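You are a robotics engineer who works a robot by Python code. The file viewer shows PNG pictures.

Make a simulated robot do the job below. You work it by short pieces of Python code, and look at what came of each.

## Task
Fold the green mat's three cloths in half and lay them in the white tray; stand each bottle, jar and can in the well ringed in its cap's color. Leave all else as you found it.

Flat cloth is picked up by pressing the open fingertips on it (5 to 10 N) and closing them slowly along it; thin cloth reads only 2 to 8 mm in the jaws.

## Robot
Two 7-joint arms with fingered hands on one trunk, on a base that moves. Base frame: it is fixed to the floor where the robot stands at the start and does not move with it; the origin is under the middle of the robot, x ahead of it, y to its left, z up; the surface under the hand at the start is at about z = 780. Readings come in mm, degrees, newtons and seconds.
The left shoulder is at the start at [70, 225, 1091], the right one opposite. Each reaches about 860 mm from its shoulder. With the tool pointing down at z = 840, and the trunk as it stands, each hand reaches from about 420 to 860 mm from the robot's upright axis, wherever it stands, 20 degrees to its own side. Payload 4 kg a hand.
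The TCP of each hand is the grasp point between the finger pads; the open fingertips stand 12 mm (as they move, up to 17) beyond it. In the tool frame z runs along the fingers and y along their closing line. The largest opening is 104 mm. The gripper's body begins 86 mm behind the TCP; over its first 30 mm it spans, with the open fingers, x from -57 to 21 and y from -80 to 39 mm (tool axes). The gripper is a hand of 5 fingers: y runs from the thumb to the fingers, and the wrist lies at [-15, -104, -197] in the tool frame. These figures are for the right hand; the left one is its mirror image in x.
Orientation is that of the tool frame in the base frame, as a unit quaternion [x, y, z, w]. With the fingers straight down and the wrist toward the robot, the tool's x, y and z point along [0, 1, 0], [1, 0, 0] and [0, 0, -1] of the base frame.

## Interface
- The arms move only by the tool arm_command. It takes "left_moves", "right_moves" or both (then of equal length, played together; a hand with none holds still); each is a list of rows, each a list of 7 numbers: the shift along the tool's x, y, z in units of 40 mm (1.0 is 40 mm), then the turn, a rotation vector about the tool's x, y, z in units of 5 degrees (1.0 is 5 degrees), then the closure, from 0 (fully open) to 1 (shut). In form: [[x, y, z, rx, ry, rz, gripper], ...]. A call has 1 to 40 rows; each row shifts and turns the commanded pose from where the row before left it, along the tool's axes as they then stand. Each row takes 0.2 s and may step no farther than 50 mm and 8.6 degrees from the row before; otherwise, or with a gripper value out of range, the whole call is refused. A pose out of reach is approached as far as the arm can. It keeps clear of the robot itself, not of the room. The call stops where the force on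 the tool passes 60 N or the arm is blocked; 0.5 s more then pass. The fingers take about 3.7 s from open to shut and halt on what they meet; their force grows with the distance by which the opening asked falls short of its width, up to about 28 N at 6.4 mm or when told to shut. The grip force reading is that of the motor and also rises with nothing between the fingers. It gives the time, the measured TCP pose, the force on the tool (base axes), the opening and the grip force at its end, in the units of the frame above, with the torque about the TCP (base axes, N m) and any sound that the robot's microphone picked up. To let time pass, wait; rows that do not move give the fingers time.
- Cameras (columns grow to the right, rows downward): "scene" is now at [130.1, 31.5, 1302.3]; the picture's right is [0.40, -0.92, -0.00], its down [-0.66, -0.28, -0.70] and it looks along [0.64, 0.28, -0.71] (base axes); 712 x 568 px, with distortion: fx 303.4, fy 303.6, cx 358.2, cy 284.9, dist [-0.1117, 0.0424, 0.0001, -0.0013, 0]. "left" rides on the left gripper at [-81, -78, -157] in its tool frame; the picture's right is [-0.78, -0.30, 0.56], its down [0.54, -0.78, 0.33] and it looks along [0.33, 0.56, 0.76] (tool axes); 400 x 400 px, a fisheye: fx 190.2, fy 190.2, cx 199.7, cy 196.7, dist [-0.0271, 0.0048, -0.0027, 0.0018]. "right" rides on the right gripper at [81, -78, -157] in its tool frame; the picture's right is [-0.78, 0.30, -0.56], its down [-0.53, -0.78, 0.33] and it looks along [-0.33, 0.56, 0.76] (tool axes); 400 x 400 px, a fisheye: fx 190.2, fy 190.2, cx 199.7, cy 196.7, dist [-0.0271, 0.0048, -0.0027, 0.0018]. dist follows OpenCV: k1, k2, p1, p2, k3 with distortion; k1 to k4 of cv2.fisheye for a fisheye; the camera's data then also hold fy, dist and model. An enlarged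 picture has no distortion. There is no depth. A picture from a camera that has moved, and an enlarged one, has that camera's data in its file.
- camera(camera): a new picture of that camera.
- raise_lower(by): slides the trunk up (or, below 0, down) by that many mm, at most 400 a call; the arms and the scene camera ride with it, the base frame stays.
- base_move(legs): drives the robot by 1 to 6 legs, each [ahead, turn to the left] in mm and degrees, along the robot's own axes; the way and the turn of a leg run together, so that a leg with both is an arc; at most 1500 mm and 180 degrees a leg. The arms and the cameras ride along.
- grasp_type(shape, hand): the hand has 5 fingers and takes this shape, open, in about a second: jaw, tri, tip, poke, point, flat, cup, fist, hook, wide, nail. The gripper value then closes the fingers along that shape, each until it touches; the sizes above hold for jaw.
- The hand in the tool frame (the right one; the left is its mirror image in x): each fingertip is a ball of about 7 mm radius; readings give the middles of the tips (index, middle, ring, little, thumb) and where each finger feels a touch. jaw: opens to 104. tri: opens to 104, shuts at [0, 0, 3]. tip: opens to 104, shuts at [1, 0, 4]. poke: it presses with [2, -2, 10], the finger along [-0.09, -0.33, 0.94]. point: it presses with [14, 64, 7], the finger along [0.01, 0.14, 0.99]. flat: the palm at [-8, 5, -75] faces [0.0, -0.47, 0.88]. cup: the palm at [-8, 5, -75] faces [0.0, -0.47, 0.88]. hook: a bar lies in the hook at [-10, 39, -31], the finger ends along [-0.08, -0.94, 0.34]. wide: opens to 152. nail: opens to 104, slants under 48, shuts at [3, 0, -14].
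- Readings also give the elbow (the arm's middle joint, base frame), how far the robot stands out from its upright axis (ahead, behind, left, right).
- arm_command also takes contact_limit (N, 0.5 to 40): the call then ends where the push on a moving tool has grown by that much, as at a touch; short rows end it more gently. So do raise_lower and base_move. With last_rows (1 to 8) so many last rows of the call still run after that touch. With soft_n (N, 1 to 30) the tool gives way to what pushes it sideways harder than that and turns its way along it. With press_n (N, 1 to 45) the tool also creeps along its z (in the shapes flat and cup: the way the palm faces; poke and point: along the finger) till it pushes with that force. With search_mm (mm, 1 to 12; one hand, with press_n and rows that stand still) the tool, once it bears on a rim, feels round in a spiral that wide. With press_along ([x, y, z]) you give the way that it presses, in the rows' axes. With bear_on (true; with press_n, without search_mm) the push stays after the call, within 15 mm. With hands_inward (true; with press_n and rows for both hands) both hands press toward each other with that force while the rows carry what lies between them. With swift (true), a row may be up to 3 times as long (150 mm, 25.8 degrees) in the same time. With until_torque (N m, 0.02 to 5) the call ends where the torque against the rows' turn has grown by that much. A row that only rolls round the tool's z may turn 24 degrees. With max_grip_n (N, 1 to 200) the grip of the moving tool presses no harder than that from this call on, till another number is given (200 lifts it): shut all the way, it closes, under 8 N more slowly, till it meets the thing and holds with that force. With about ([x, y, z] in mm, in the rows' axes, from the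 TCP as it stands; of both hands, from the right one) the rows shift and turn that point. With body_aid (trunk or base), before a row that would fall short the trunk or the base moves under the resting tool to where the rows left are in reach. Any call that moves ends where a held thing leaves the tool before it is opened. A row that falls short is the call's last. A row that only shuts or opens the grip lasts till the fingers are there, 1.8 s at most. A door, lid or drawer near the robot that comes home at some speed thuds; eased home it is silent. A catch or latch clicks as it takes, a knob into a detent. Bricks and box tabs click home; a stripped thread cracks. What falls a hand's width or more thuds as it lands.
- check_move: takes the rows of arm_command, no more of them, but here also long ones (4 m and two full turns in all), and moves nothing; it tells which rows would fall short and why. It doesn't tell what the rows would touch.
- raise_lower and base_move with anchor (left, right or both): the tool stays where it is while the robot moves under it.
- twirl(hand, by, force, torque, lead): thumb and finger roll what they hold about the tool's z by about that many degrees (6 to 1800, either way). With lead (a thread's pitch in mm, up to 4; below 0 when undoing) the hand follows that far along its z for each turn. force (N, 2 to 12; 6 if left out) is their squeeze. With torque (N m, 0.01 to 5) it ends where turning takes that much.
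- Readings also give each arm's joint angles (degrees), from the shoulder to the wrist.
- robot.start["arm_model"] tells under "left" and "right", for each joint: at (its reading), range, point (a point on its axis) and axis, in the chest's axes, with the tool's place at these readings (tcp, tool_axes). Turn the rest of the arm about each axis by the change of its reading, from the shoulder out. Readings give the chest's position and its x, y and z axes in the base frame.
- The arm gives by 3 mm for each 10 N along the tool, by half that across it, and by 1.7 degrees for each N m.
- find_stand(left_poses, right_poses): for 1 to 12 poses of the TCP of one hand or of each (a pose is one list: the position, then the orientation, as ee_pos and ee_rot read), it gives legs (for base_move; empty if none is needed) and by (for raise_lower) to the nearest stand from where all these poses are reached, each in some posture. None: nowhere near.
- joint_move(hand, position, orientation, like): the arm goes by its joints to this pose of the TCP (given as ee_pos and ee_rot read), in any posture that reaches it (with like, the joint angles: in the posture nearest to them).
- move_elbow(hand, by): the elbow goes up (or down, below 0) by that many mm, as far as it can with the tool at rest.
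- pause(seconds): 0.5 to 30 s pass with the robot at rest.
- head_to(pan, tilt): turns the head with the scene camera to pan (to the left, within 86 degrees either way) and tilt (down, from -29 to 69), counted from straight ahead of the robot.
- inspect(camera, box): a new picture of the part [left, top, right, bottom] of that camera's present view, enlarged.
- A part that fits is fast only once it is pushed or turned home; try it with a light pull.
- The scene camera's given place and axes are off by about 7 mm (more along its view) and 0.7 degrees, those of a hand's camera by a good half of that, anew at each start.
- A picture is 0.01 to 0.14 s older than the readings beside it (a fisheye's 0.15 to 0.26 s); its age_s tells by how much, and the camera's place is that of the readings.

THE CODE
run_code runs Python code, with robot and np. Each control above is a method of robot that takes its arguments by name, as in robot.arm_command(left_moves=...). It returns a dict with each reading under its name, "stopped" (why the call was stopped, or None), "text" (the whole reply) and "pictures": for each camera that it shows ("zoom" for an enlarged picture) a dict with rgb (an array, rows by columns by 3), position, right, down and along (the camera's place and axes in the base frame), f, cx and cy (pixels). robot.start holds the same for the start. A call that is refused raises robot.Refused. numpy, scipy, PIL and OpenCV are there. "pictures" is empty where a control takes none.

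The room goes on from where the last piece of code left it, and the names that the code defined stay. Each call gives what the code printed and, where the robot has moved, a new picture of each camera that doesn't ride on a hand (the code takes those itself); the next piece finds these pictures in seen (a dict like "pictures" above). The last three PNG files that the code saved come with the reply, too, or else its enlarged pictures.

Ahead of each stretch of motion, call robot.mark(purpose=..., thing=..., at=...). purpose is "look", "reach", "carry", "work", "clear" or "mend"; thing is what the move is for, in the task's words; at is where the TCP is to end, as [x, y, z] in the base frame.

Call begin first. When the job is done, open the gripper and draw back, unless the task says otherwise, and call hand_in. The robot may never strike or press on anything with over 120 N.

Request:
begin()

```text
The code runs in /workdir/runs/start0.
time: 0.0
left_ee_pos: [296.7, 390.6, 1058.0]
left_ee_rot: [0.707, 0.708, 0.0, 0.0]
left_force: [0.0, 0.0, 0.0]
left_wrist_torque: [0.0, 0.0, 0.0]
left_width: 103.7
left_gripper_force: 0.1
left_shape: jaw
left_fingertips: [[-6.2, 58.3, 3.0], [11.0, 58.7, 4.1], [26.9, 60.0, -0.3], [42.9, 57.2, -19.3], [-0.4, -59.0, 1.7]]
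left_joint angles: [73.8, 122.2, -40.3, 137.2, 108.6, -72.5, 24.0]
left_elbow: [-84.0, 511.0, 1152.0]
right_ee_pos: [438.0, 50.8, 973.9]
right_ee_rot: [0.706, 0.708, -0.001, -0.001]
right_force: [0.0, 0.0, 0.0]
right_wrist_torque: [0.0, 0.0, 0.0]
right_width: 103.7
right_gripper_force: 0.0
right_shape: jaw
right_fingertips: [[6.1, 58.0, 3.0], [-10.5, 58.6, 3.6], [-28.5, 58.8, -0.2], [-43.2, 57.1, -19.1], [0.3, -59.3, 3.2]]
right_joint angles: [106.3, 10.9, -90.1, 114.6, -110.1, 94.7, -77.3]
right_elbow: [385.0, -268.0, 1183.0]
trunk travel left (down, up): [-586.0, 354.0]
robot x, y, heading: [-2.2, 0.4, -0.1]
stands out: [510.0, 270.0, 580.0, 330.0]
chest position: [0.5, -2.3, 1094.9]
chest axes: [[1.0, 0.0001, -0.0005], [-0.0001, 1.0, 0.0022], [0.0005, -0.0022, 1.0]]
head pan, tilt: [23.3, 45.6]
at 0 s; pictures: scene
```

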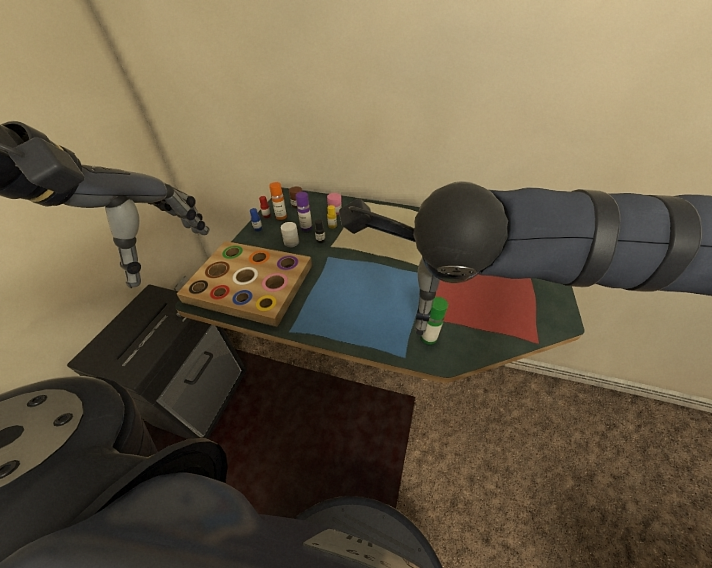

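```python
from PIL import Image
import numpy as np, cv2
print(robot.start.keys())
print(robot.start['arm_model'])
p=robot.start['pictures']['scene']
print({k:v for k,v in p.items() if k!='rgb'})
r=robot.inspect(camera='scene',box=[170,160,370,340])
Image.fromarray(r['pictures']['zoom']['rgb']).save('a.png')
print(r['text'])
print({k:v for k,v in r['pictures']['zoom'].items() if k!='rgb'})
r=robot.camera(camera='left'); Image.fromarray(r['pictures']['left']['rgb']).resize((800,800),Image.LANCZOS).save('b.png')
r=robot.camera(camera='right'); Image.fromarray(r['pictures']['right']['rgb']).resize((800,800),Image.LANCZOS).save('c.png')
print({k:v for k,v in r['pictures']['right'].items() if k!='rgb'})
```

```text
dict_keys(['stopped', 'text', 'time', 'left_ee_pos', 'left_ee_rot', 'left_force', 'left_wrist_torque', 'left_width', 'left_gripper_force', 'left_shape', 'left_fingertips', 'left_joint angles', 'left_elbow', 'right_ee_pos', 'right_ee_rot', 'right_force', 'right_wrist_torque', 'right_width', 'right_gripper_force', 'right_shape', 'right_fingertips', 'right_joint angles', 'right_elbow', 'trunk travel left (down, up)', 'robot x, y, heading', 'stands out', 'chest position', 'chest axes', 'head pan, tilt', 'pictures', 'arm_model'])
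{'left': {'at': [73.76, 122.17, -40.27, 137.15, 108.58, -72.53, 24.0], 'range': [[-66.0, 170.0], [-23.0, 147.0], [-147.0, 147.0], [2.0, 144.0], [-164.0, 164.0], [-115.0, 115.0], [-172.0, 172.0]], 'point': [[69.5, 157.4, -4.0], [69.5, 227.4, -4.1], [18.9, 311.2, 10.4], [-84.4, 513.7, 55.9], [6.4, 492.0, 94.8], [191.3, 410.7, 155.1], [224.4, 410.5, 111.2]], 'axis': [[0.0, -1.0, 0.0022], [0.2792, 0.0021, 0.9602], [0.5113, -0.8468, -0.1468], [0.4398, 0.4045, -0.8019], [-0.877, 0.3859, -0.2863], [-0.3237, -0.9148, -0.2416], [-0.602, 0.0021, 0.7985]], 'slides': [False, False, False, False, False, False, False], 'tcp': [295.8, 395.1, -42.0], 'tool_axes': [[-0.0012, 1.0, -0.0035], [1.0, 0.0012, 0.0002], [0.0002, -0.0035, -1.0]]}, 'right': {'at': [106.34, 10.93, -90.13, 114.56, -110.11, 94.69, -77.26], 'range': [[-66.0, 170.0], [-23.0, 147.0], [-147.0, 147.0], [2.0, 144.0], [-164.0, 164.0], [-115.0, 115.0], [-172.0, 172.0]], 'point': [[69.5, -152.6, -3.3], [69.5, -222.6, -3.1], [162.8, -241.3, 24.3], [384.0, -265.3, 89.3], [380.3, -164.2, 87.7], [332.7, 40.6, 72.9], [365.8, 40.5, 28.9]], 'axis': [[0.0, -1.0, 0.0022], [0.2818, -0.0021, -0.9595], [0.9421, -0.1889, 0.2771], [-0.2814, 0.0043, 0.9596], [-0.2256, 0.9717, -0.0706], [-0.779, -0.2235, -0.5858], [0.6014, -0.0025, -0.7989]], 'slides': [False, False, False, False, False, False, False], 'tcp': [437.1, 54.9, -124.5], 'tool_axes': [[-0.0009, 1.0, -0.0038], [1.0, 0.0009, -0.0005], [-0.0005, -0.0038, -1.0]]}}
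{'position': array([ 130.1,   31.5, 1302.3]), 'right': array([ 0.3962, -0.9182, -0.0022]), 'down': array([-0.6563, -0.2815, -0.7001]), 'along': array([ 0.6422,  0.2788, -0.7141]), 'f': 303.4, 'cx': 358.2, 'cy': 284.9, 'fy': 303.6, 'dist': array([-1.117e-01,  4.240e-02,  1.000e-04, -1.300e-03,  0.000e+00]), 'model': 'radial', 'age_s': 0.041}
3.02 times; it has an f, cx and cy of its own
{'position': array([ 130.1,   31.5, 1302.3]), 'right': array([ 0.3962, -0.9182, -0.0022]), 'down': array([-0.6563, -0.2815, -0.7001]), 'along': array([ 0.6422,  0.2788, -0.7141]), 'f': 916.6, 'cx': 636.9, 'cy': 397.4, 'age_s': 0.041}
{'position': array([ 360.4,  131.2, 1131. ]), 'right': array([ 0.2975, -0.7761,  0.5561]), 'down': array([-0.777 , -0.5352, -0.3313]), 'along': array([ 0.5548, -0.3335, -0.7623]), 'f': 190.2, 'cx': 199.7, 'cy': 196.7, 'fy': 190.2, 'dist': array([-0.0271,  0.0048, -0.0027,  0.0018]), 'model': 'fisheye', 'age_s': 0.214}
at 0 s; pictures: a.png, b.png, c.png
```

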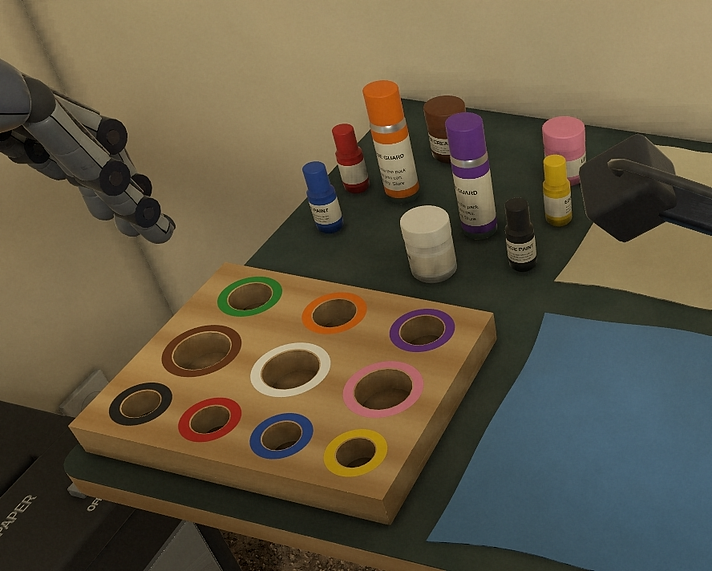

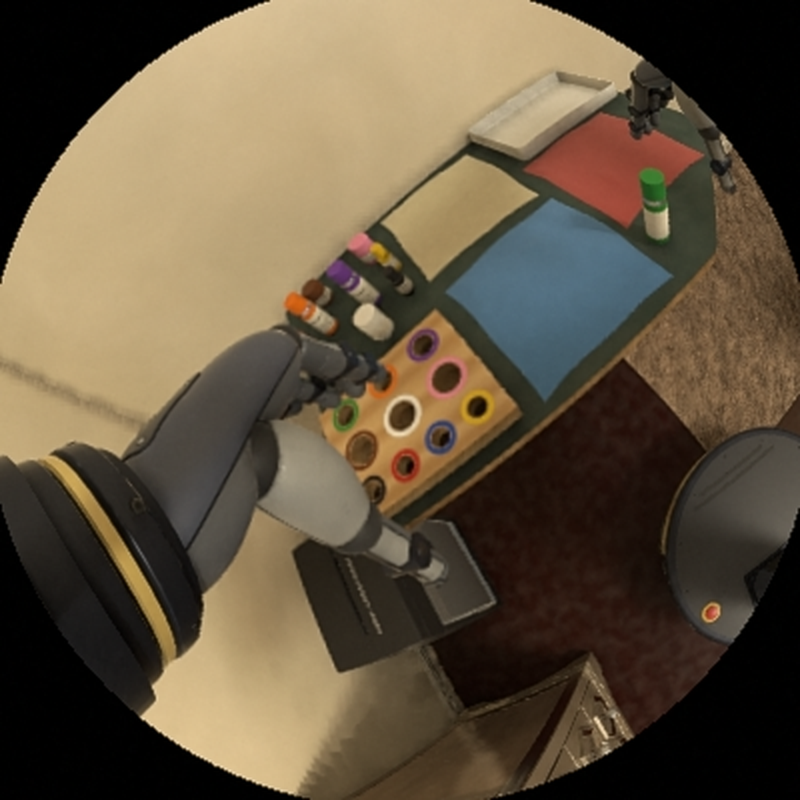

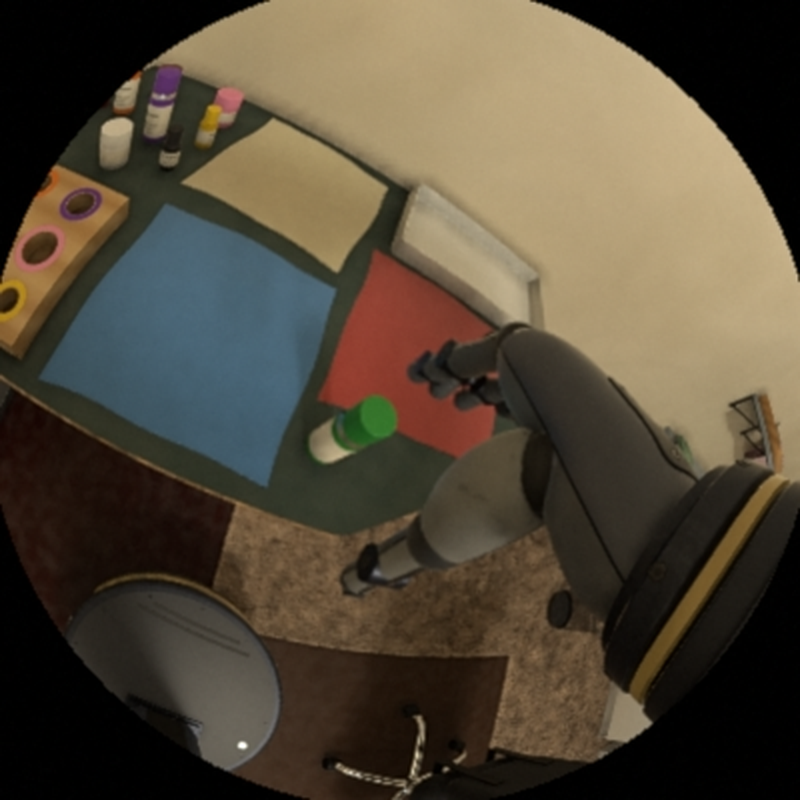

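```python
import time
from scipy.spatial.transform import Rotation as R
from PIL import ImageDraw
def proj(p,P):
    P=np.asarray(P,float); sh=P.shape[:-1]; P=P.reshape(-1,3)-p['position']
    x=P@p['right']; y=P@p['down']; z=P@p['along']
    m=p.get('model'); fy=p.get('fy',p['f'])
    if m=='fisheye':
        r=np.hypot(x,y)+1e-9; th=np.arctan2(r,z); k=p['dist']
        td=th*(1+k[0]*th**2+k[1]*th**4+k[2]*th**6+k[3]*th**8)
        u=x/r*td; v=y/r*td
    else:
        z=np.where(z<1,1e-3,z)
        u=x/z; v=y/z
        if m=='radial':
            k=p['dist']; r2=u*u+v*v; g=1+k[0]*r2+k[1]*r2*r2+k[4]*r2**3
            u,v=u*g+2*k[2]*u*v+k[3]*(r2+2*u*u), v*g+k[2]*(r2+2*v*v)+2*k[3]*u*v
    return np.stack([u*p['f']+p['cx'],v*fy+p['cy']],-1).reshape(sh+(2,))
def ray(p,uv):
    m=p.get('model'); fy=p.get('fy',p['f'])
    a=(uv[0]-p['cx'])/p['f']; b=(uv[1]-p['cy'])/fy
    if m=='fisheye':
        td=np.hypot(a,b)+1e-12; th=td; k=p['dist']
        for _ in range(30): th=td/(1+k[0]*th**2+k[1]*th**4+k[2]*th**6+k[3]*th**8)
        d=np.array([a/td*np.sin(th),b/td*np.sin(th),np.cos(th)])
    else:
        u,v=a,b
        if m=='radial':
            k=p['dist']
            for _ in range(50):
                r2=u*u+v*v; g=1+k[0]*r2+k[1]*r2*r2+k[4]*r2**3
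                u,v=(a-2*k[2]*u*v-k[3]*(r2+2*u*u))/g,(b-k[2]*(r2+2*v*v)-2*k[3]*u*v)/g
        d=np.array([u,v,1.])
    d=d[0]*p['right']+d[1]*p['down']+d[2]*p['along']
    return d/np.linalg.norm(d)
def onz(p,uv,z):
    d=ray(p,uv); return p['position']+d*(z-p['position'][2])/d[2]
def tri(obs):
    A=np.zeros((3,3)); b=np.zeros(3)
    for p,uv in obs:
        d=ray(p,uv); M=np.eye(3)-np.outer(d,d); A+=M; b+=M@p['position']
    X=np.linalg.solve(A,b)
    return X,[round(float(np.linalg.norm(np.cross(X-p['position'],ray(p,uv)))),1) for p,uv in obs]
def ortho(p,z,x0,x1,y0,y1,s=1.0,grid=50):
    # up = +x, left = +y
    xs=np.arange(x1,x0,-1/s); ys=np.arange(y1,y0,-1/s)
    X,Y=np.meshgrid(xs,ys,indexing='ij')
    uv=proj(p,np.stack([X,Y,np.full_like(X,z)],-1)).astype(np.float32)
    im=cv2.remap(np.ascontiguousarray(p['rgb']),uv[...,0],uv[...,1],cv2.INTER_CUBIC)
    if grid:
        ov=im.copy()
        for x in range(int(np.ceil(x0/grid))*grid,int(x1),grid):
            r=int(round((x1-x)*s)); cv2.line(ov,(0,r),(im.shape[1],r),(255,255,255),1)
        for y in range(int(np.ceil(y0/grid))*grid,int(y1),grid):
            c=int(round((y1-y)*s)); cv2.line(ov,(c,0),(c,im.shape[0]),(255,255,255),1)
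        im=cv2.addWeighted(im,0.75,ov,0.25,0)
        for x in range(int(np.ceil(x0/grid))*grid,int(x1),grid):
            cv2.putText(im,str(x),(2,int((x1-x)*s)-2),0,0.4,(0,255,255),1)
        for y in range(int(np.ceil(y0/grid))*grid,int(y1),grid):
            cv2.putText(im,str(y),(int((y1-y)*s)+2,12),0,0.4,(0,255,255),1)
    return im
def save(im,n,k=1):
    if isinstance(im,dict): im=im['rgb']
    I=Image.fromarray(np.ascontiguousarray(im))
    if k!=1: I=I.resize((int(I.width*k),int(I.height*k)),Image.LANCZOS)
    I.save(n)
def cam(c): return robot.camera(camera=c)['pictures'][c]
def zoom(c,box): return robot.inspect(camera=c,box=[int(round(b)) for b in box])['pictures']['zoom']
S0=cam('scene');L0=cam('left');R0=cam('right')
save(ortho(S0,780,250,950,-400,700),'a.png');save(ortho(L0,780,250,950,-400,700),'b.png');save(ortho(R0,780,250,950,-400,700),'c.png')
```

```text
at 0 s; pictures: a.png, b.png, c.png
```

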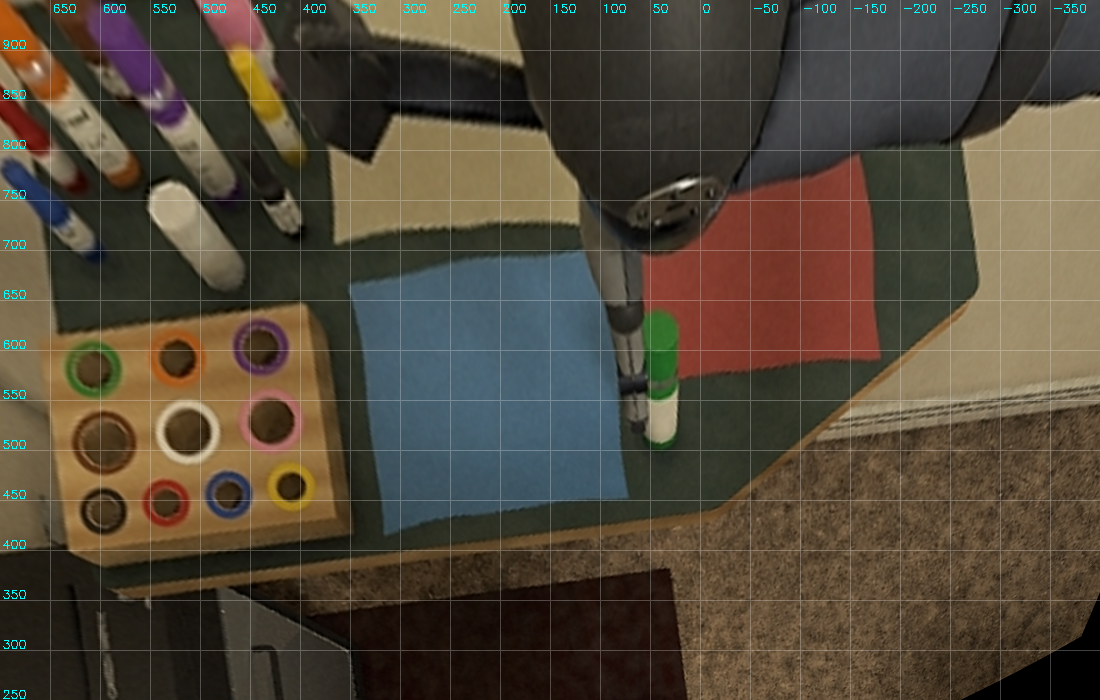

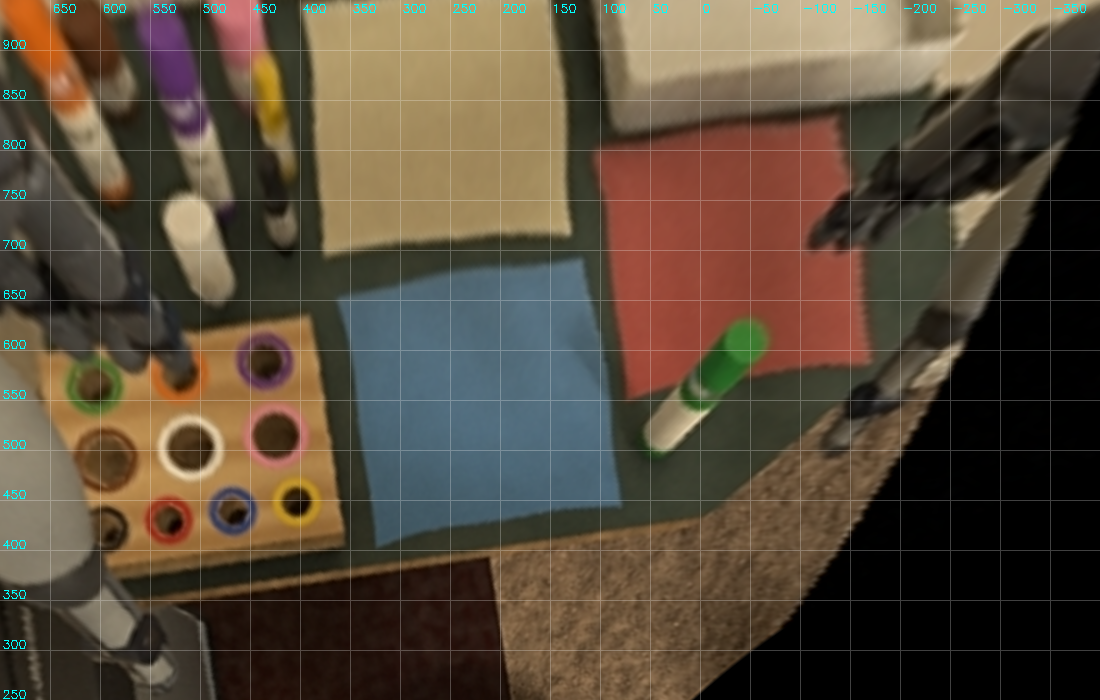

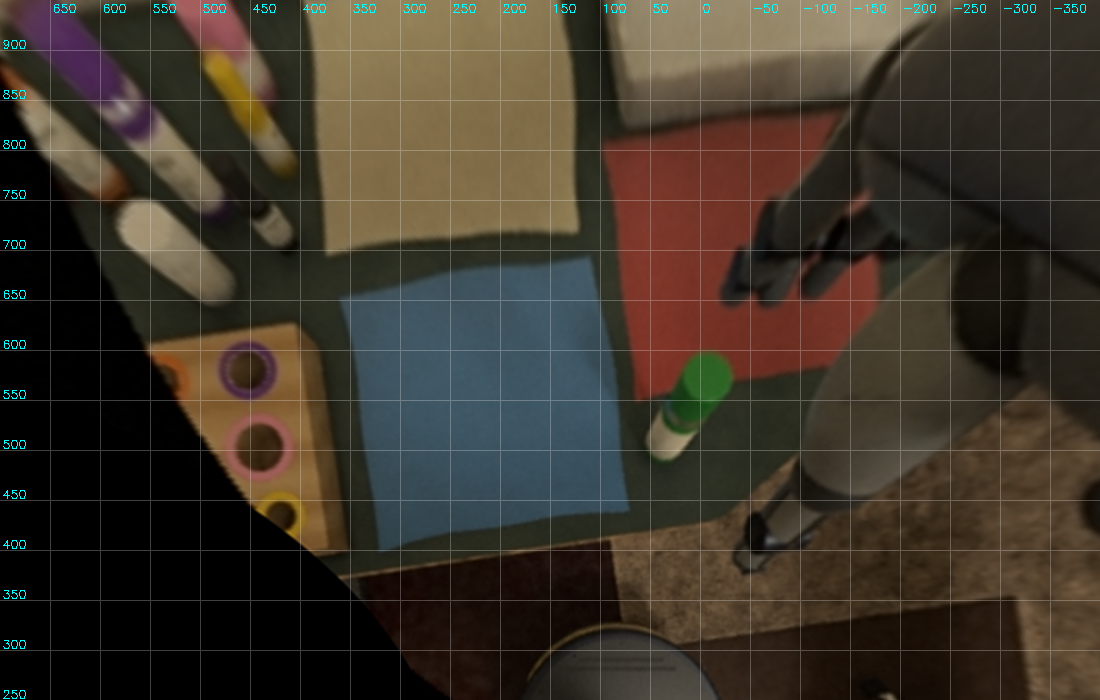

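```python
save(np.vstack([ortho(L0,780,600,1150,-400,700),ortho(R0,780,600,1150,-400,700)]),'a.png')
Zb=zoom('scene',[238,170,357,265]); save(Zb,'b.png',1.6)
Zr=zoom('scene',[172,225,322,335]); save(Zr,'c.png',1.6)
print(Zb['rgb'].shape,Zr['rgb'].shape)
```

```text
(571, 712, 3) (571, 712, 3)
at 0 s; pictures: a.png, b.png, c.png
```

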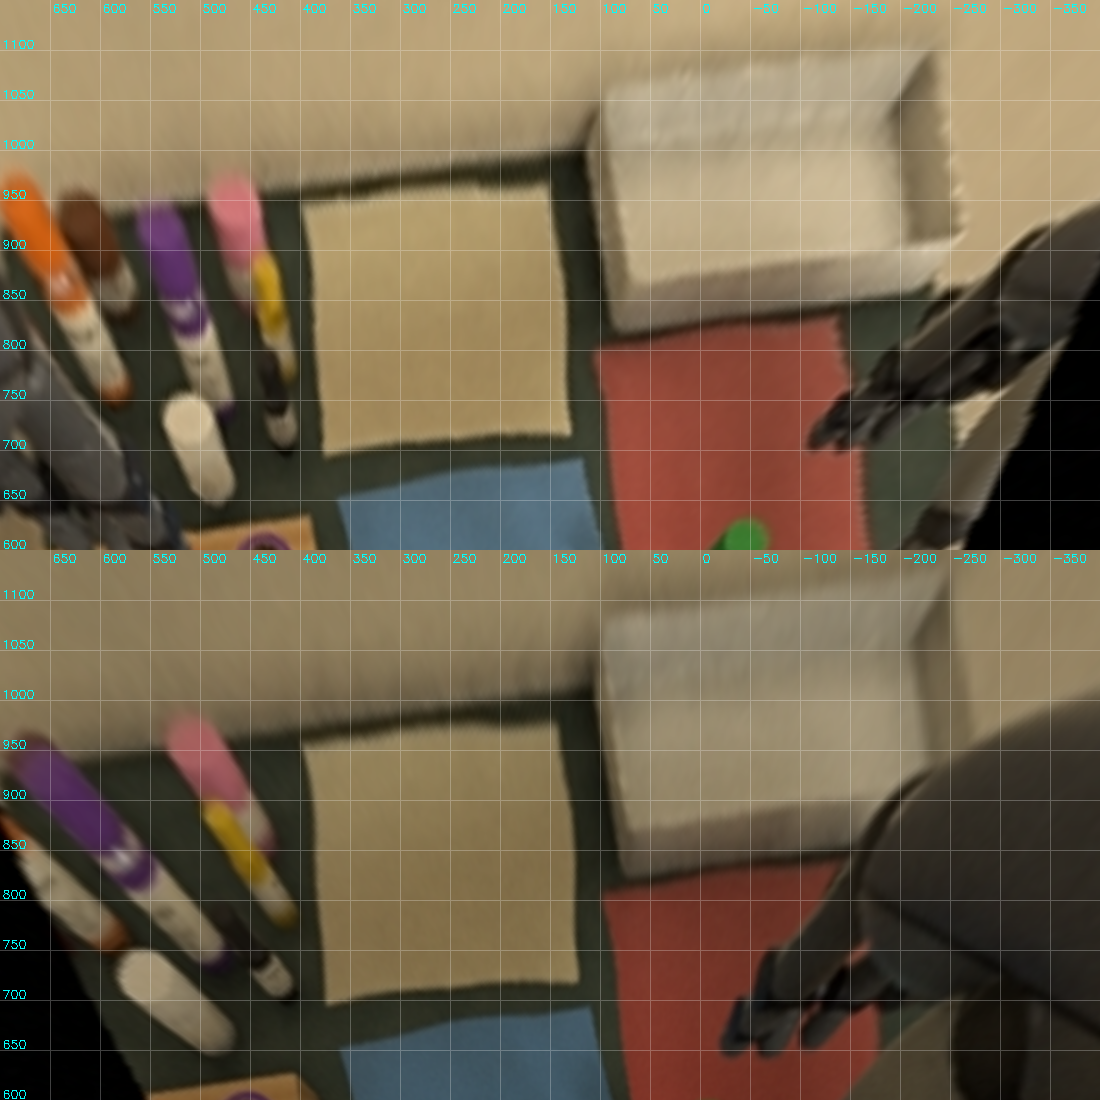

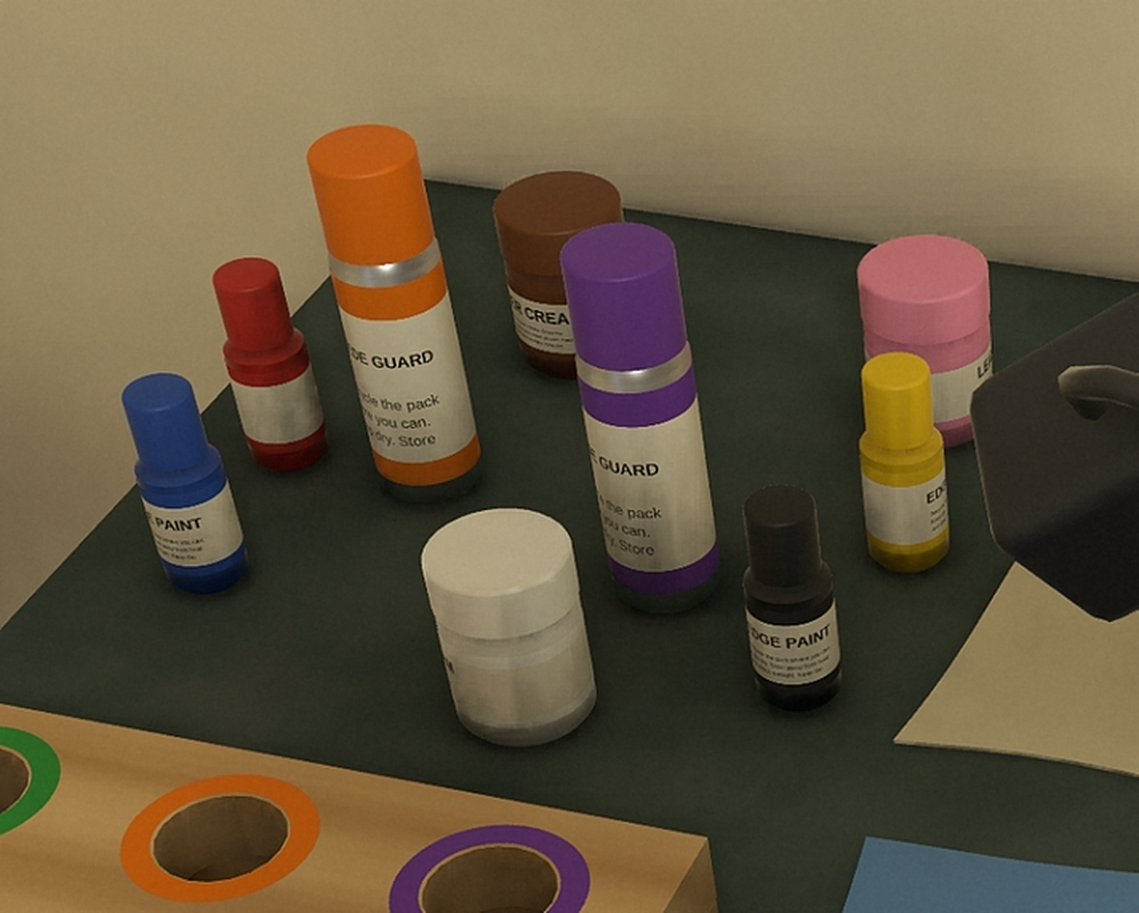

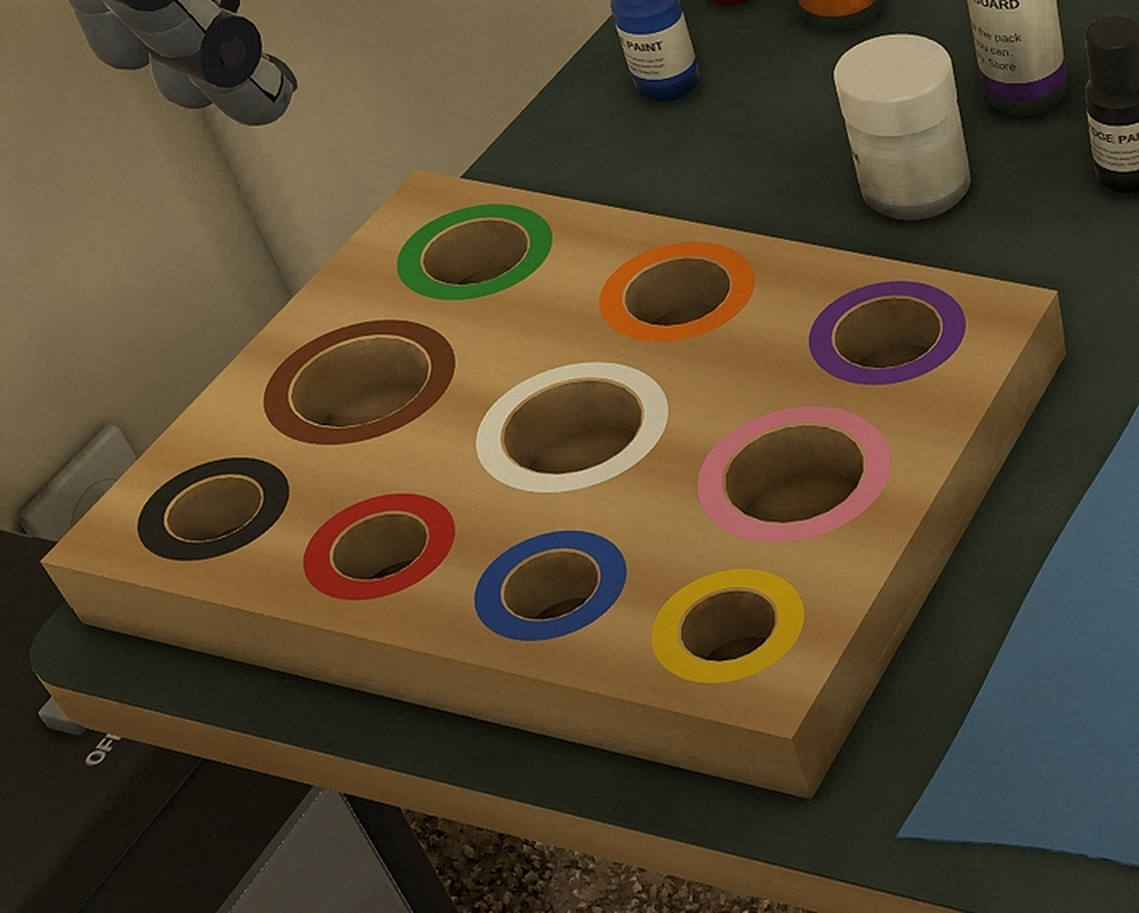

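```python
a=zoom('left',[130,150,400,400]); save(a,'a.png',1.5)
b=zoom('right',[0,170,260,400]); save(b,'b.png',1.5)
print(a['rgb'].shape)
save(np.hstack([ortho(S0,0,-400,1200,-500,1200,s=0.4,grid=200),ortho(L0,0,-400,1200,-500,1200,s=0.4,grid=200)]),'c.png')
```

```text
(400, 400, 3)
at 0 s; pictures: a.png, b.png, c.png
```

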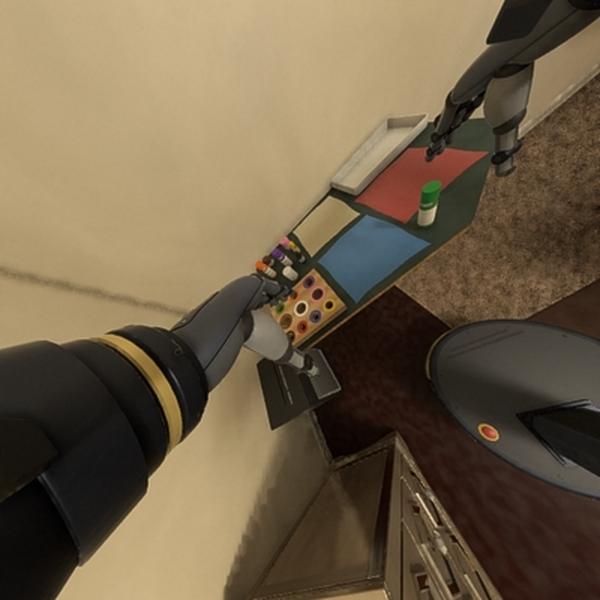

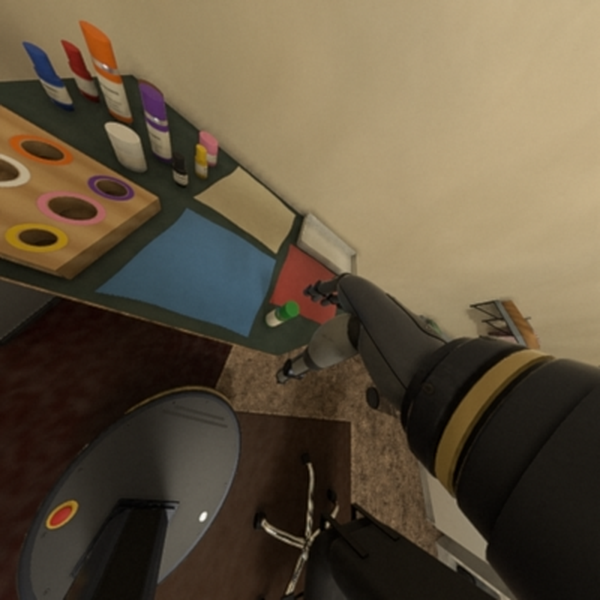

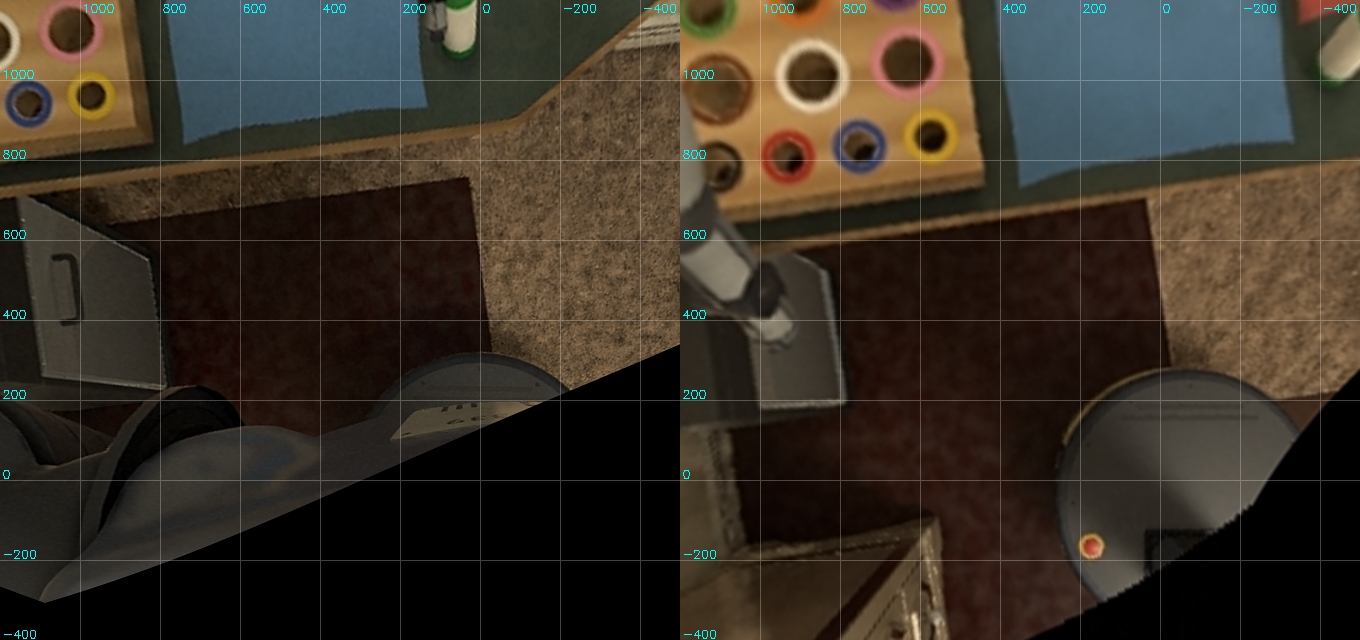

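```python
a=zoom('left',[290,220,400,400]); b=zoom('right',[0,290,200,400])
save(np.hstack([a['rgb'],b['rgb']]),'a.png',1.5)
print(a['f'],a['cx'],a['cy'],a['along'],b['f'],b['cx'],b['cy'])
AM=robot.start['arm_model']
def fk(hand,q,allp=False):
    m=AM[hand]; T=np.eye(3); t=np.zeros(3); pts=[];axs=[]
    for i in range(7):
        p=np.array(m['point'][i]); a=np.array(m['axis'][i]); a=a/np.linalg.norm(a)
        pts.append(T@p+t); axs.append(T@a)
        Ri=R.from_rotvec(a*np.radians(q[i]-m['at'][i])).as_matrix()
        t=t+T@(p-Ri@p); T=T@Ri
    P=T@np.array(m['tcp'])+t; O=T@np.array(m['tool_axes']).T
    return (P,O,np.array(pts),np.array(axs)) if allp else (P,O)
print(fk('left',AM['left']['at'],True))
print(robot.find_stand(left_poses=[[690,70,790,.707,.707,0,0],[850,20,820,.707,.707,0,0]],right_poses=[[710,-130,790,.707,.707,0,0],[880,-170,820,.707,.707,0,0]]))
print(robot.find_stand(left_poses=[[530,320,790,.707,.707,0,0],[850,20,820,.707,.707,0,0]],right_poses=[[560,120,790,.707,.707,0,0],[880,-170,820,.707,.707,0,0]]))
```

```text
198.9 -26.9 -26.9 [ 0.5545  0.3349 -0.7617] 186.3 399.3 0.3
(array([295.8, 395.1, -42. ]), array([[-1.2e-03,  1.0e+00,  2.0e-04],
       [ 1.0e+00,  1.2e-03, -3.5e-03],
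       [-3.5e-03,  2.0e-04, -1.0e+00]]), array([[ 69.5, 157.4,  -4. ],
       [ 69.5, 227.4,  -4.1],
       [ 18.9, 311.2,  10.4],
       [-84.4, 513.7,  55.9],
       [  6.4, 492. ,  94.8],
       [191.3, 410.7, 155.1],
       [224.4, 410.5, 111.2]]), array([[ 0.        , -0.99999758,  0.00219999],
       [ 0.27920822,  0.00210006,  0.96022828],
       [ 0.51128769, -0.84677961, -0.14679646],
       [ 0.43978067,  0.40448222, -0.80186476],
       [-0.8769932 ,  0.38589701, -0.28629778],
       [-0.32369817, -0.91479484, -0.24159864],
       [-0.60199679,  0.00209999,  0.79849574]]))
{'stopped': None, 'text': 'legs: [[0.0, -18.4], [237.2, 0.0], [0.0, 18.4]]\nby: 0.0', 'legs': [[0.0, -18.4], [237.2, 0.0], [0.0, 18.4]], 'by': 0.0, 'pictures': {}}
{'stopped': None, 'text': 'legs: [[0.0, -18.4], [237.2, 0.0], [0.0, 18.4]]\nby: 0.0', 'legs': [[0.0, -18.4], [237.2, 0.0], [0.0, 18.4]], 'by': 0.0, 'pictures': {}}
at 0 s; pictures: scene, a.png
```

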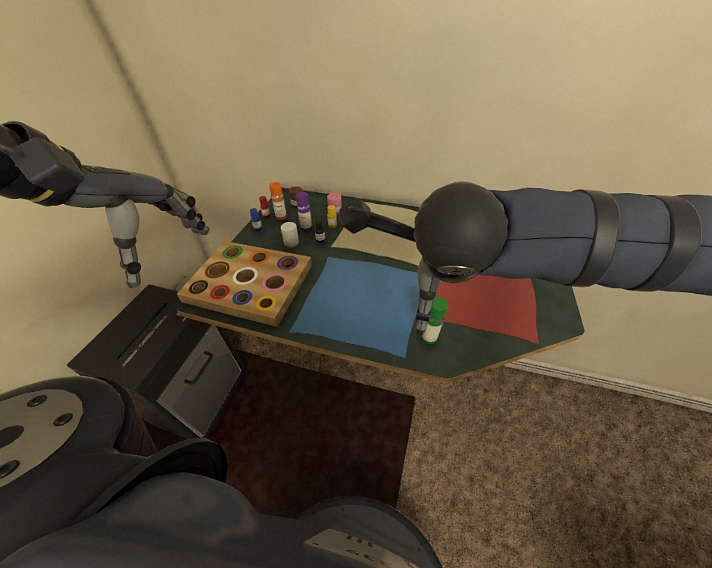

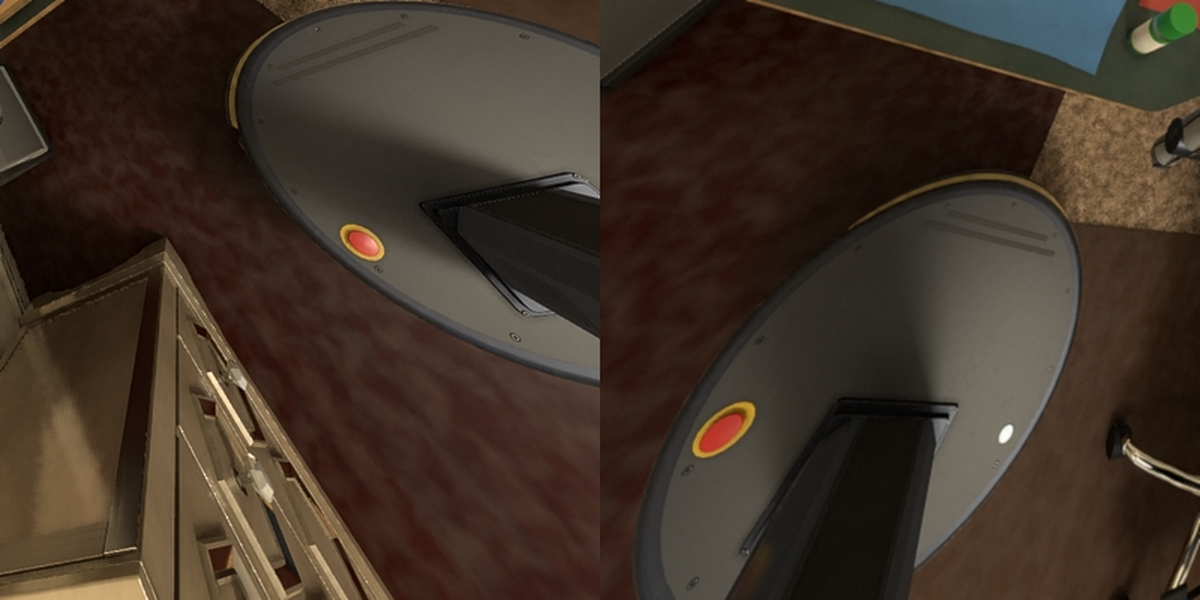

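```python
def zoom_at(c,base,P,rad,minpx=None):
    P=np.array(P,float)
    pts=P+np.array([[a,b,0] for a in(-rad,rad) for b in(-rad,rad)])
    uv=proj(base,pts); H,W=base['rgb'].shape[:2]
    lo=uv.min(0);hi=uv.max(0); m=(lo+hi)/2; h=(hi-lo)/2
    h=np.maximum(h,[W/14,H/14])
    box=[max(0,m[0]-h[0]),max(0,m[1]-h[1]),min(W,m[0]+h[0]),min(H,m[1]+h[1])]
    return zoom(c,box)
def patch(p,P,rad,s=4): return ortho(p,P[2],P[0]-rad,P[0]+rad,P[1]-rad,P[1]+rad,s,grid=0)
corners={'b_nl':(405,320),'b_nr':(443,74),'b_fr':(692,113),'b_fl':(655,360),'g_nl':(697,372),'g_nr':(716,126),'g_fr':(970,145),'g_fl':(952,397),'r_nl':(552,68),'r_nr':(590,-175),'r_fr':(835,-140),'r_fl':(805,100)}
ZC={}
rows=[]
for c,base in (('scene',S0),('left',L0),('right',R0)):
    row=[]
    for k,(x,y) in corners.items():
        try:
            z=zoom_at(c,base,(x,y,780),35); ZC[c,k]=z
            im=patch(z,(x,y,780),30,3).copy()
        except Exception as e:
            print(c,k,e); im=np.zeros((180,180,3),np.uint8)
        cv2.putText(im,c[0]+' '+k,(2,12),0,0.4,(0,255,255),1); cv2.rectangle(im,(0,0),(179,179),(255,255,255),1)
        row.append(im)
    rows.append(row)
save(np.vstack([np.hstack(r[:6]) for r in rows]+[np.hstack(r[6:]) for r in rows]),'a.png')
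```

```text
at 0 s; pictures: a.png
```

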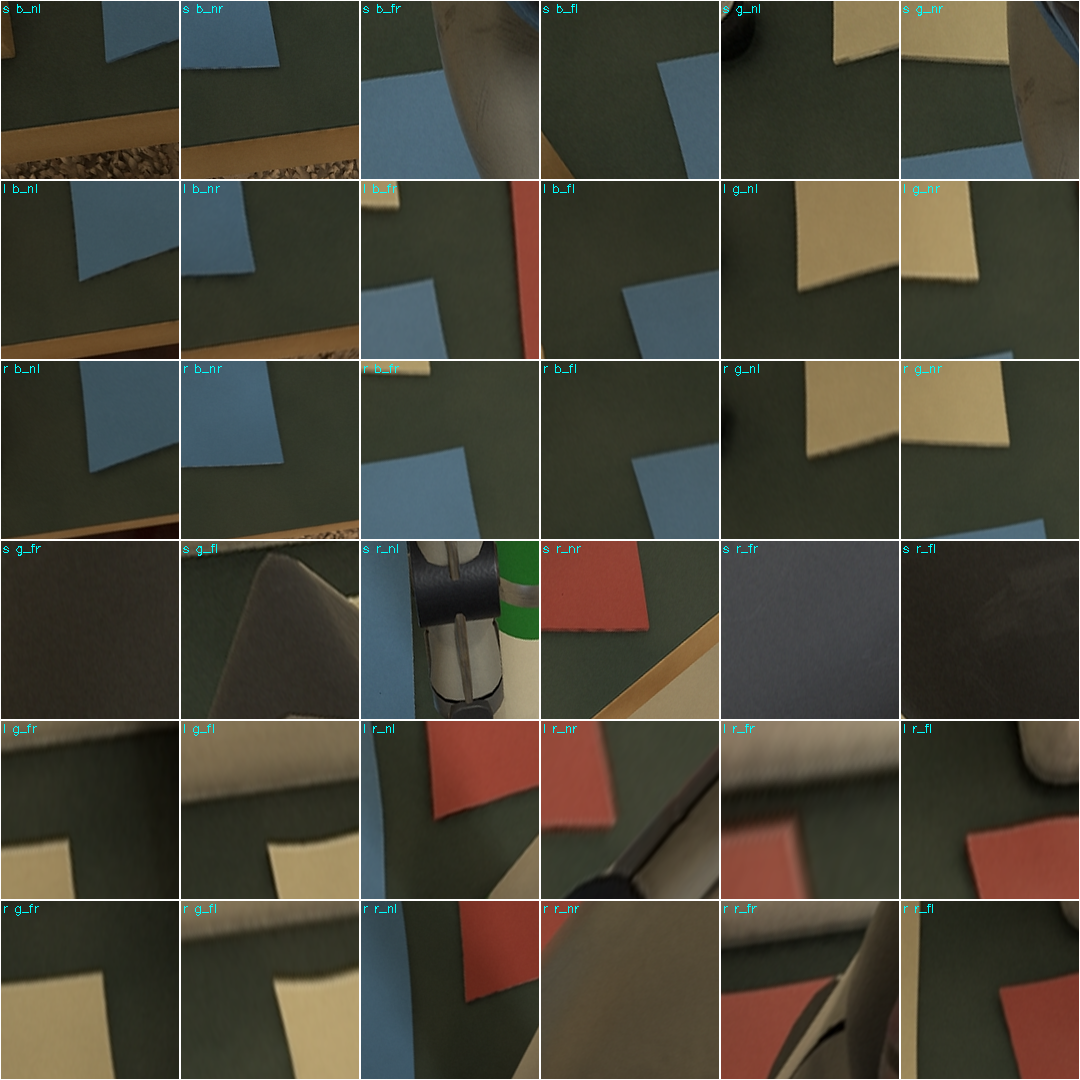

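```python
OBS=[]  # (cam, picture, name, uv)
picks={'scene':dict(b_nl=(106,62),b_nr=(99,66),b_fl=(117,63),g_nl=(114,62),r_nr=(109,89)),
'left':dict(b_nl=(79,100),b_nr=(75,91),b_fr=(73,98),b_fl=(82,109),g_nl=(78,109),g_nr=(79,98),g_fr=(69,119),g_fl=(88,124),r_nl=(75,99),r_nr=(76,104),r_fr=(77,97),r_fl=(67,114)),
'right':dict(b_nl=(90,112),b_nr=(103,102),b_fr=(104,87),b_fl=(92,99),g_nl=(87,96),g_nr=(110,84),g_fr=(103,72),g_fl=(94,80),r_nl=(107,101),r_fl=(100,89))}
def light(p): return {k:v for k,v in p.items() if k!='rgb'}
for c in picks:
    for k,(col,row) in picks[c].items():
        x,y=corners[k]; P=np.array([x+30-row/3,y+30-col/3,780]); z=ZC[c,k]
        OBS.append((c,light(z),k,proj(z,P)))
ZT=812
wells={k:onz(S0,proj(S0,[x,y,780]),ZT)[:2] for k,(x,y) in dict(green=(582,606),orange=(592,523),purple=(603,439),brown=(508,596),white=(518,512),pink=(529,429),black=(439,597),red=(448,534),blue=(455,471),yellow=(463,409)).items()}
print(wells)
ZW={};rows=[]
for c,base in (('scene',S0),('left',L0),('right',R0)):
    row=[]
    for k,(x,y) in wells.items():
        try:
            z=zoom_at(c,base,(x,y,ZT),45); ZW[c,k]=z
            im=patch(z,(x,y,ZT),45,2.4).copy()[:216,:216]
        except Exception as e:
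            print(c,k,e); im=np.zeros((216,216,3),np.uint8)
        row.append(im)
    rows.append(row)
save(np.vstack([np.hstack(r[:5]) for r in rows]+[np.hstack(r[5:]) for r in rows]),'a.png')
```

```text
{'green': array([554.33456637, 570.79683567]), 'orange': array([563.72177886, 492.88202271]), 'purple': array([574.04775628, 414.02863729]), 'brown': array([484.86388044, 561.40860687]), 'white': array([494.25113853, 482.5551809 ]), 'pink': array([504.57717549, 404.640647  ]), 'black': array([420.08740542, 562.3465191 ]), 'red': array([428.53607159, 503.20652018]), 'blue': array([435.10715102, 444.06658466]), 'yellow': array([442.61701464, 385.86547329])}
right black -1 is not a number from 0 to 400
at 0 s; pictures: a.png
```

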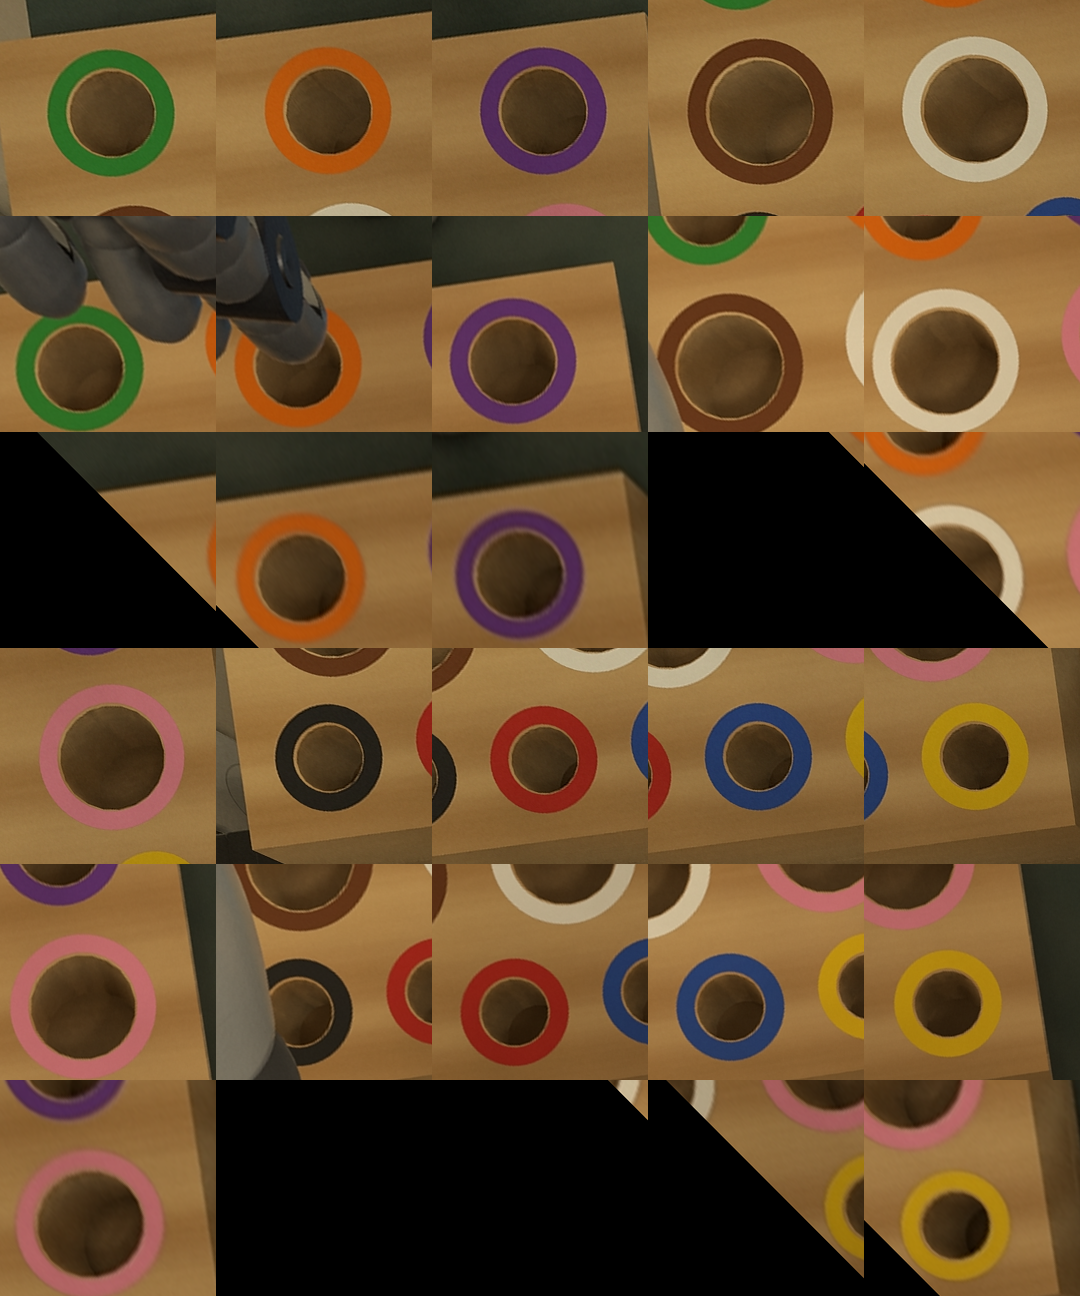

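```python
from scipy.optimize import least_squares
from scipy import ndimage as ndi
def sample(p,P):
    uv=proj(p,P).astype(np.float32)
    return cv2.remap(np.ascontiguousarray(p['rgb']).astype(np.float32),uv[...,0],uv[...,1],cv2.INTER_LINEAR)
def fitcircle(p,C,r,search=18,free_r=True):
    # coarse: hough on gradient, then refine
    s=3; rad=r+search+4
    im=patch(p,C,rad,s).astype(np.float32); im=cv2.GaussianBlur(im,(0,0),1.5)
    g=np.sqrt((cv2.Sobel(im,cv2.CV_32F,1,0)**2+cv2.Sobel(im,cv2.CV_32F,0,1)**2).sum(-1)); g=np.minimum(g,60)
    n=int(r*s)+3; K=np.zeros((2*n+1,2*n+1),np.float32); cv2.circle(K,(n,n),int(round(r*s)),1,2)
    sc=cv2.filter2D(g,-1,K,borderType=cv2.BORDER_CONSTANT)
    yy,xx=np.mgrid[:sc.shape[0],:sc.shape[1]]; sc[np.hypot(yy-rad*s,xx-rad*s)>search*s]=0
    i,j=np.unravel_index(sc.argmax(),sc.shape); c=np.array([C[0]+rad-i/s,C[1]+rad-j/s]); rr=r
    for w in(2.5,1.5):
        a=np.linspace(0,2*np.pi,120,endpoint=False); t=np.arange(-w-1,w+1.01,0.1)+rr
        P=np.stack([c[0]+np.cos(a)[:,None]*t,c[1]+np.sin(a)[:,None]*t,np.full((120,len(t)),C[2])],-1)
        v=sample(p,P); d=np.linalg.norm(ndi.gaussian_filter1d(v,3,axis=1,order=1),axis=-1)[:,10:-10]
        k=d.argmax(1); m=d.max(1); ok=(k>0)&(k<d.shape[1]-1)&(m>0.25*np.median(m))
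        E=P[np.arange(120),k+10][ok][:,:2]
        f=lambda x:np.hypot(*(E-x[:2]).T)-(x[2] if free_r else r)
        o=least_squares(f,[c[0],c[1],rr],loss='cauchy',f_scale=0.25); c=o.x[:2]; rr=o.x[2]
    return np.array([c[0],c[1],C[2]]),rr,float(np.mean(np.abs(o.fun)<0.5)*ok.mean())
RR=dict(green=26.3,orange=26.3,purple=26.3,brown=30.2,white=30.2,pink=30.2,black=22.3,red=22.3,blue=22.3,yellow=22.3)
for (c,k),z in ZW.items():
    if c=='right' and k not in('orange','purple','pink','yellow'): continue
    g=np.array([*wells[k],ZT])+({'scene':[0,0,0],'left':[-15,11,0],'right':[-15,8,0]}[c])
    C,rr,q=fitcircle(z,g,RR[k],6); print(c,k,C.round(1),round(rr,2),round(q,2))
    if q>0.55: OBS.append((c,light(z),'w_'+k,proj(z,C)))
```

```text
scene green [552.4 569.8 812. ] 26.4 1.0
scene orange [562.8 491.4 812. ] 26.34 1.0
scene purple [573.  412.8 812. ] 26.31 1.0
scene brown [483.5 559.8 812. ] 30.27 1.0
scene white [493.9 481.5 812. ] 30.23 1.0
scene pink [504.3 403.3 812. ] 30.14 1.0
scene black [419.5 560.5 812. ] 22.28 1.0
scene red [427.2 501.8 812. ] 22.3 1.0
scene blue [435.  443.3 812. ] 22.27 1.0
scene yellow [442.6 384.8 812. ] 22.21 1.0
left green [536.1 582.8 812. ] 26.36 0.88
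left orange [547.2 503.9 812. ] 26.33 0.77
left purple [558.8 425.4 812. ] 26.18 1.0
left brown [467.5 572.5 812. ] 30.29 0.86
left white [478.8 493.7 812. ] 30.28 1.0
left pink [490.3 415.2 812. ] 30.17 1.0
left black [403.5 573.  812. ] 22.3 0.61
left red [412. 514. 812.] 22.39 1.0
left blue [420.7 454.9 812. ] 22.35 1.0
left yellow [429.7 396.1 812. ] 22.25 1.0
right orange [548.1 502.7 812. ] 26.75 0.98
right purple [559.8 422.8 812. ] 26.64 0.98
right pink [489.7 412.5 812. ] 30.55 0.98
right yellow [427.  392.9 812. ] 22.51 0.99
at 0 s; pictures: none, as the robot has not moved
```

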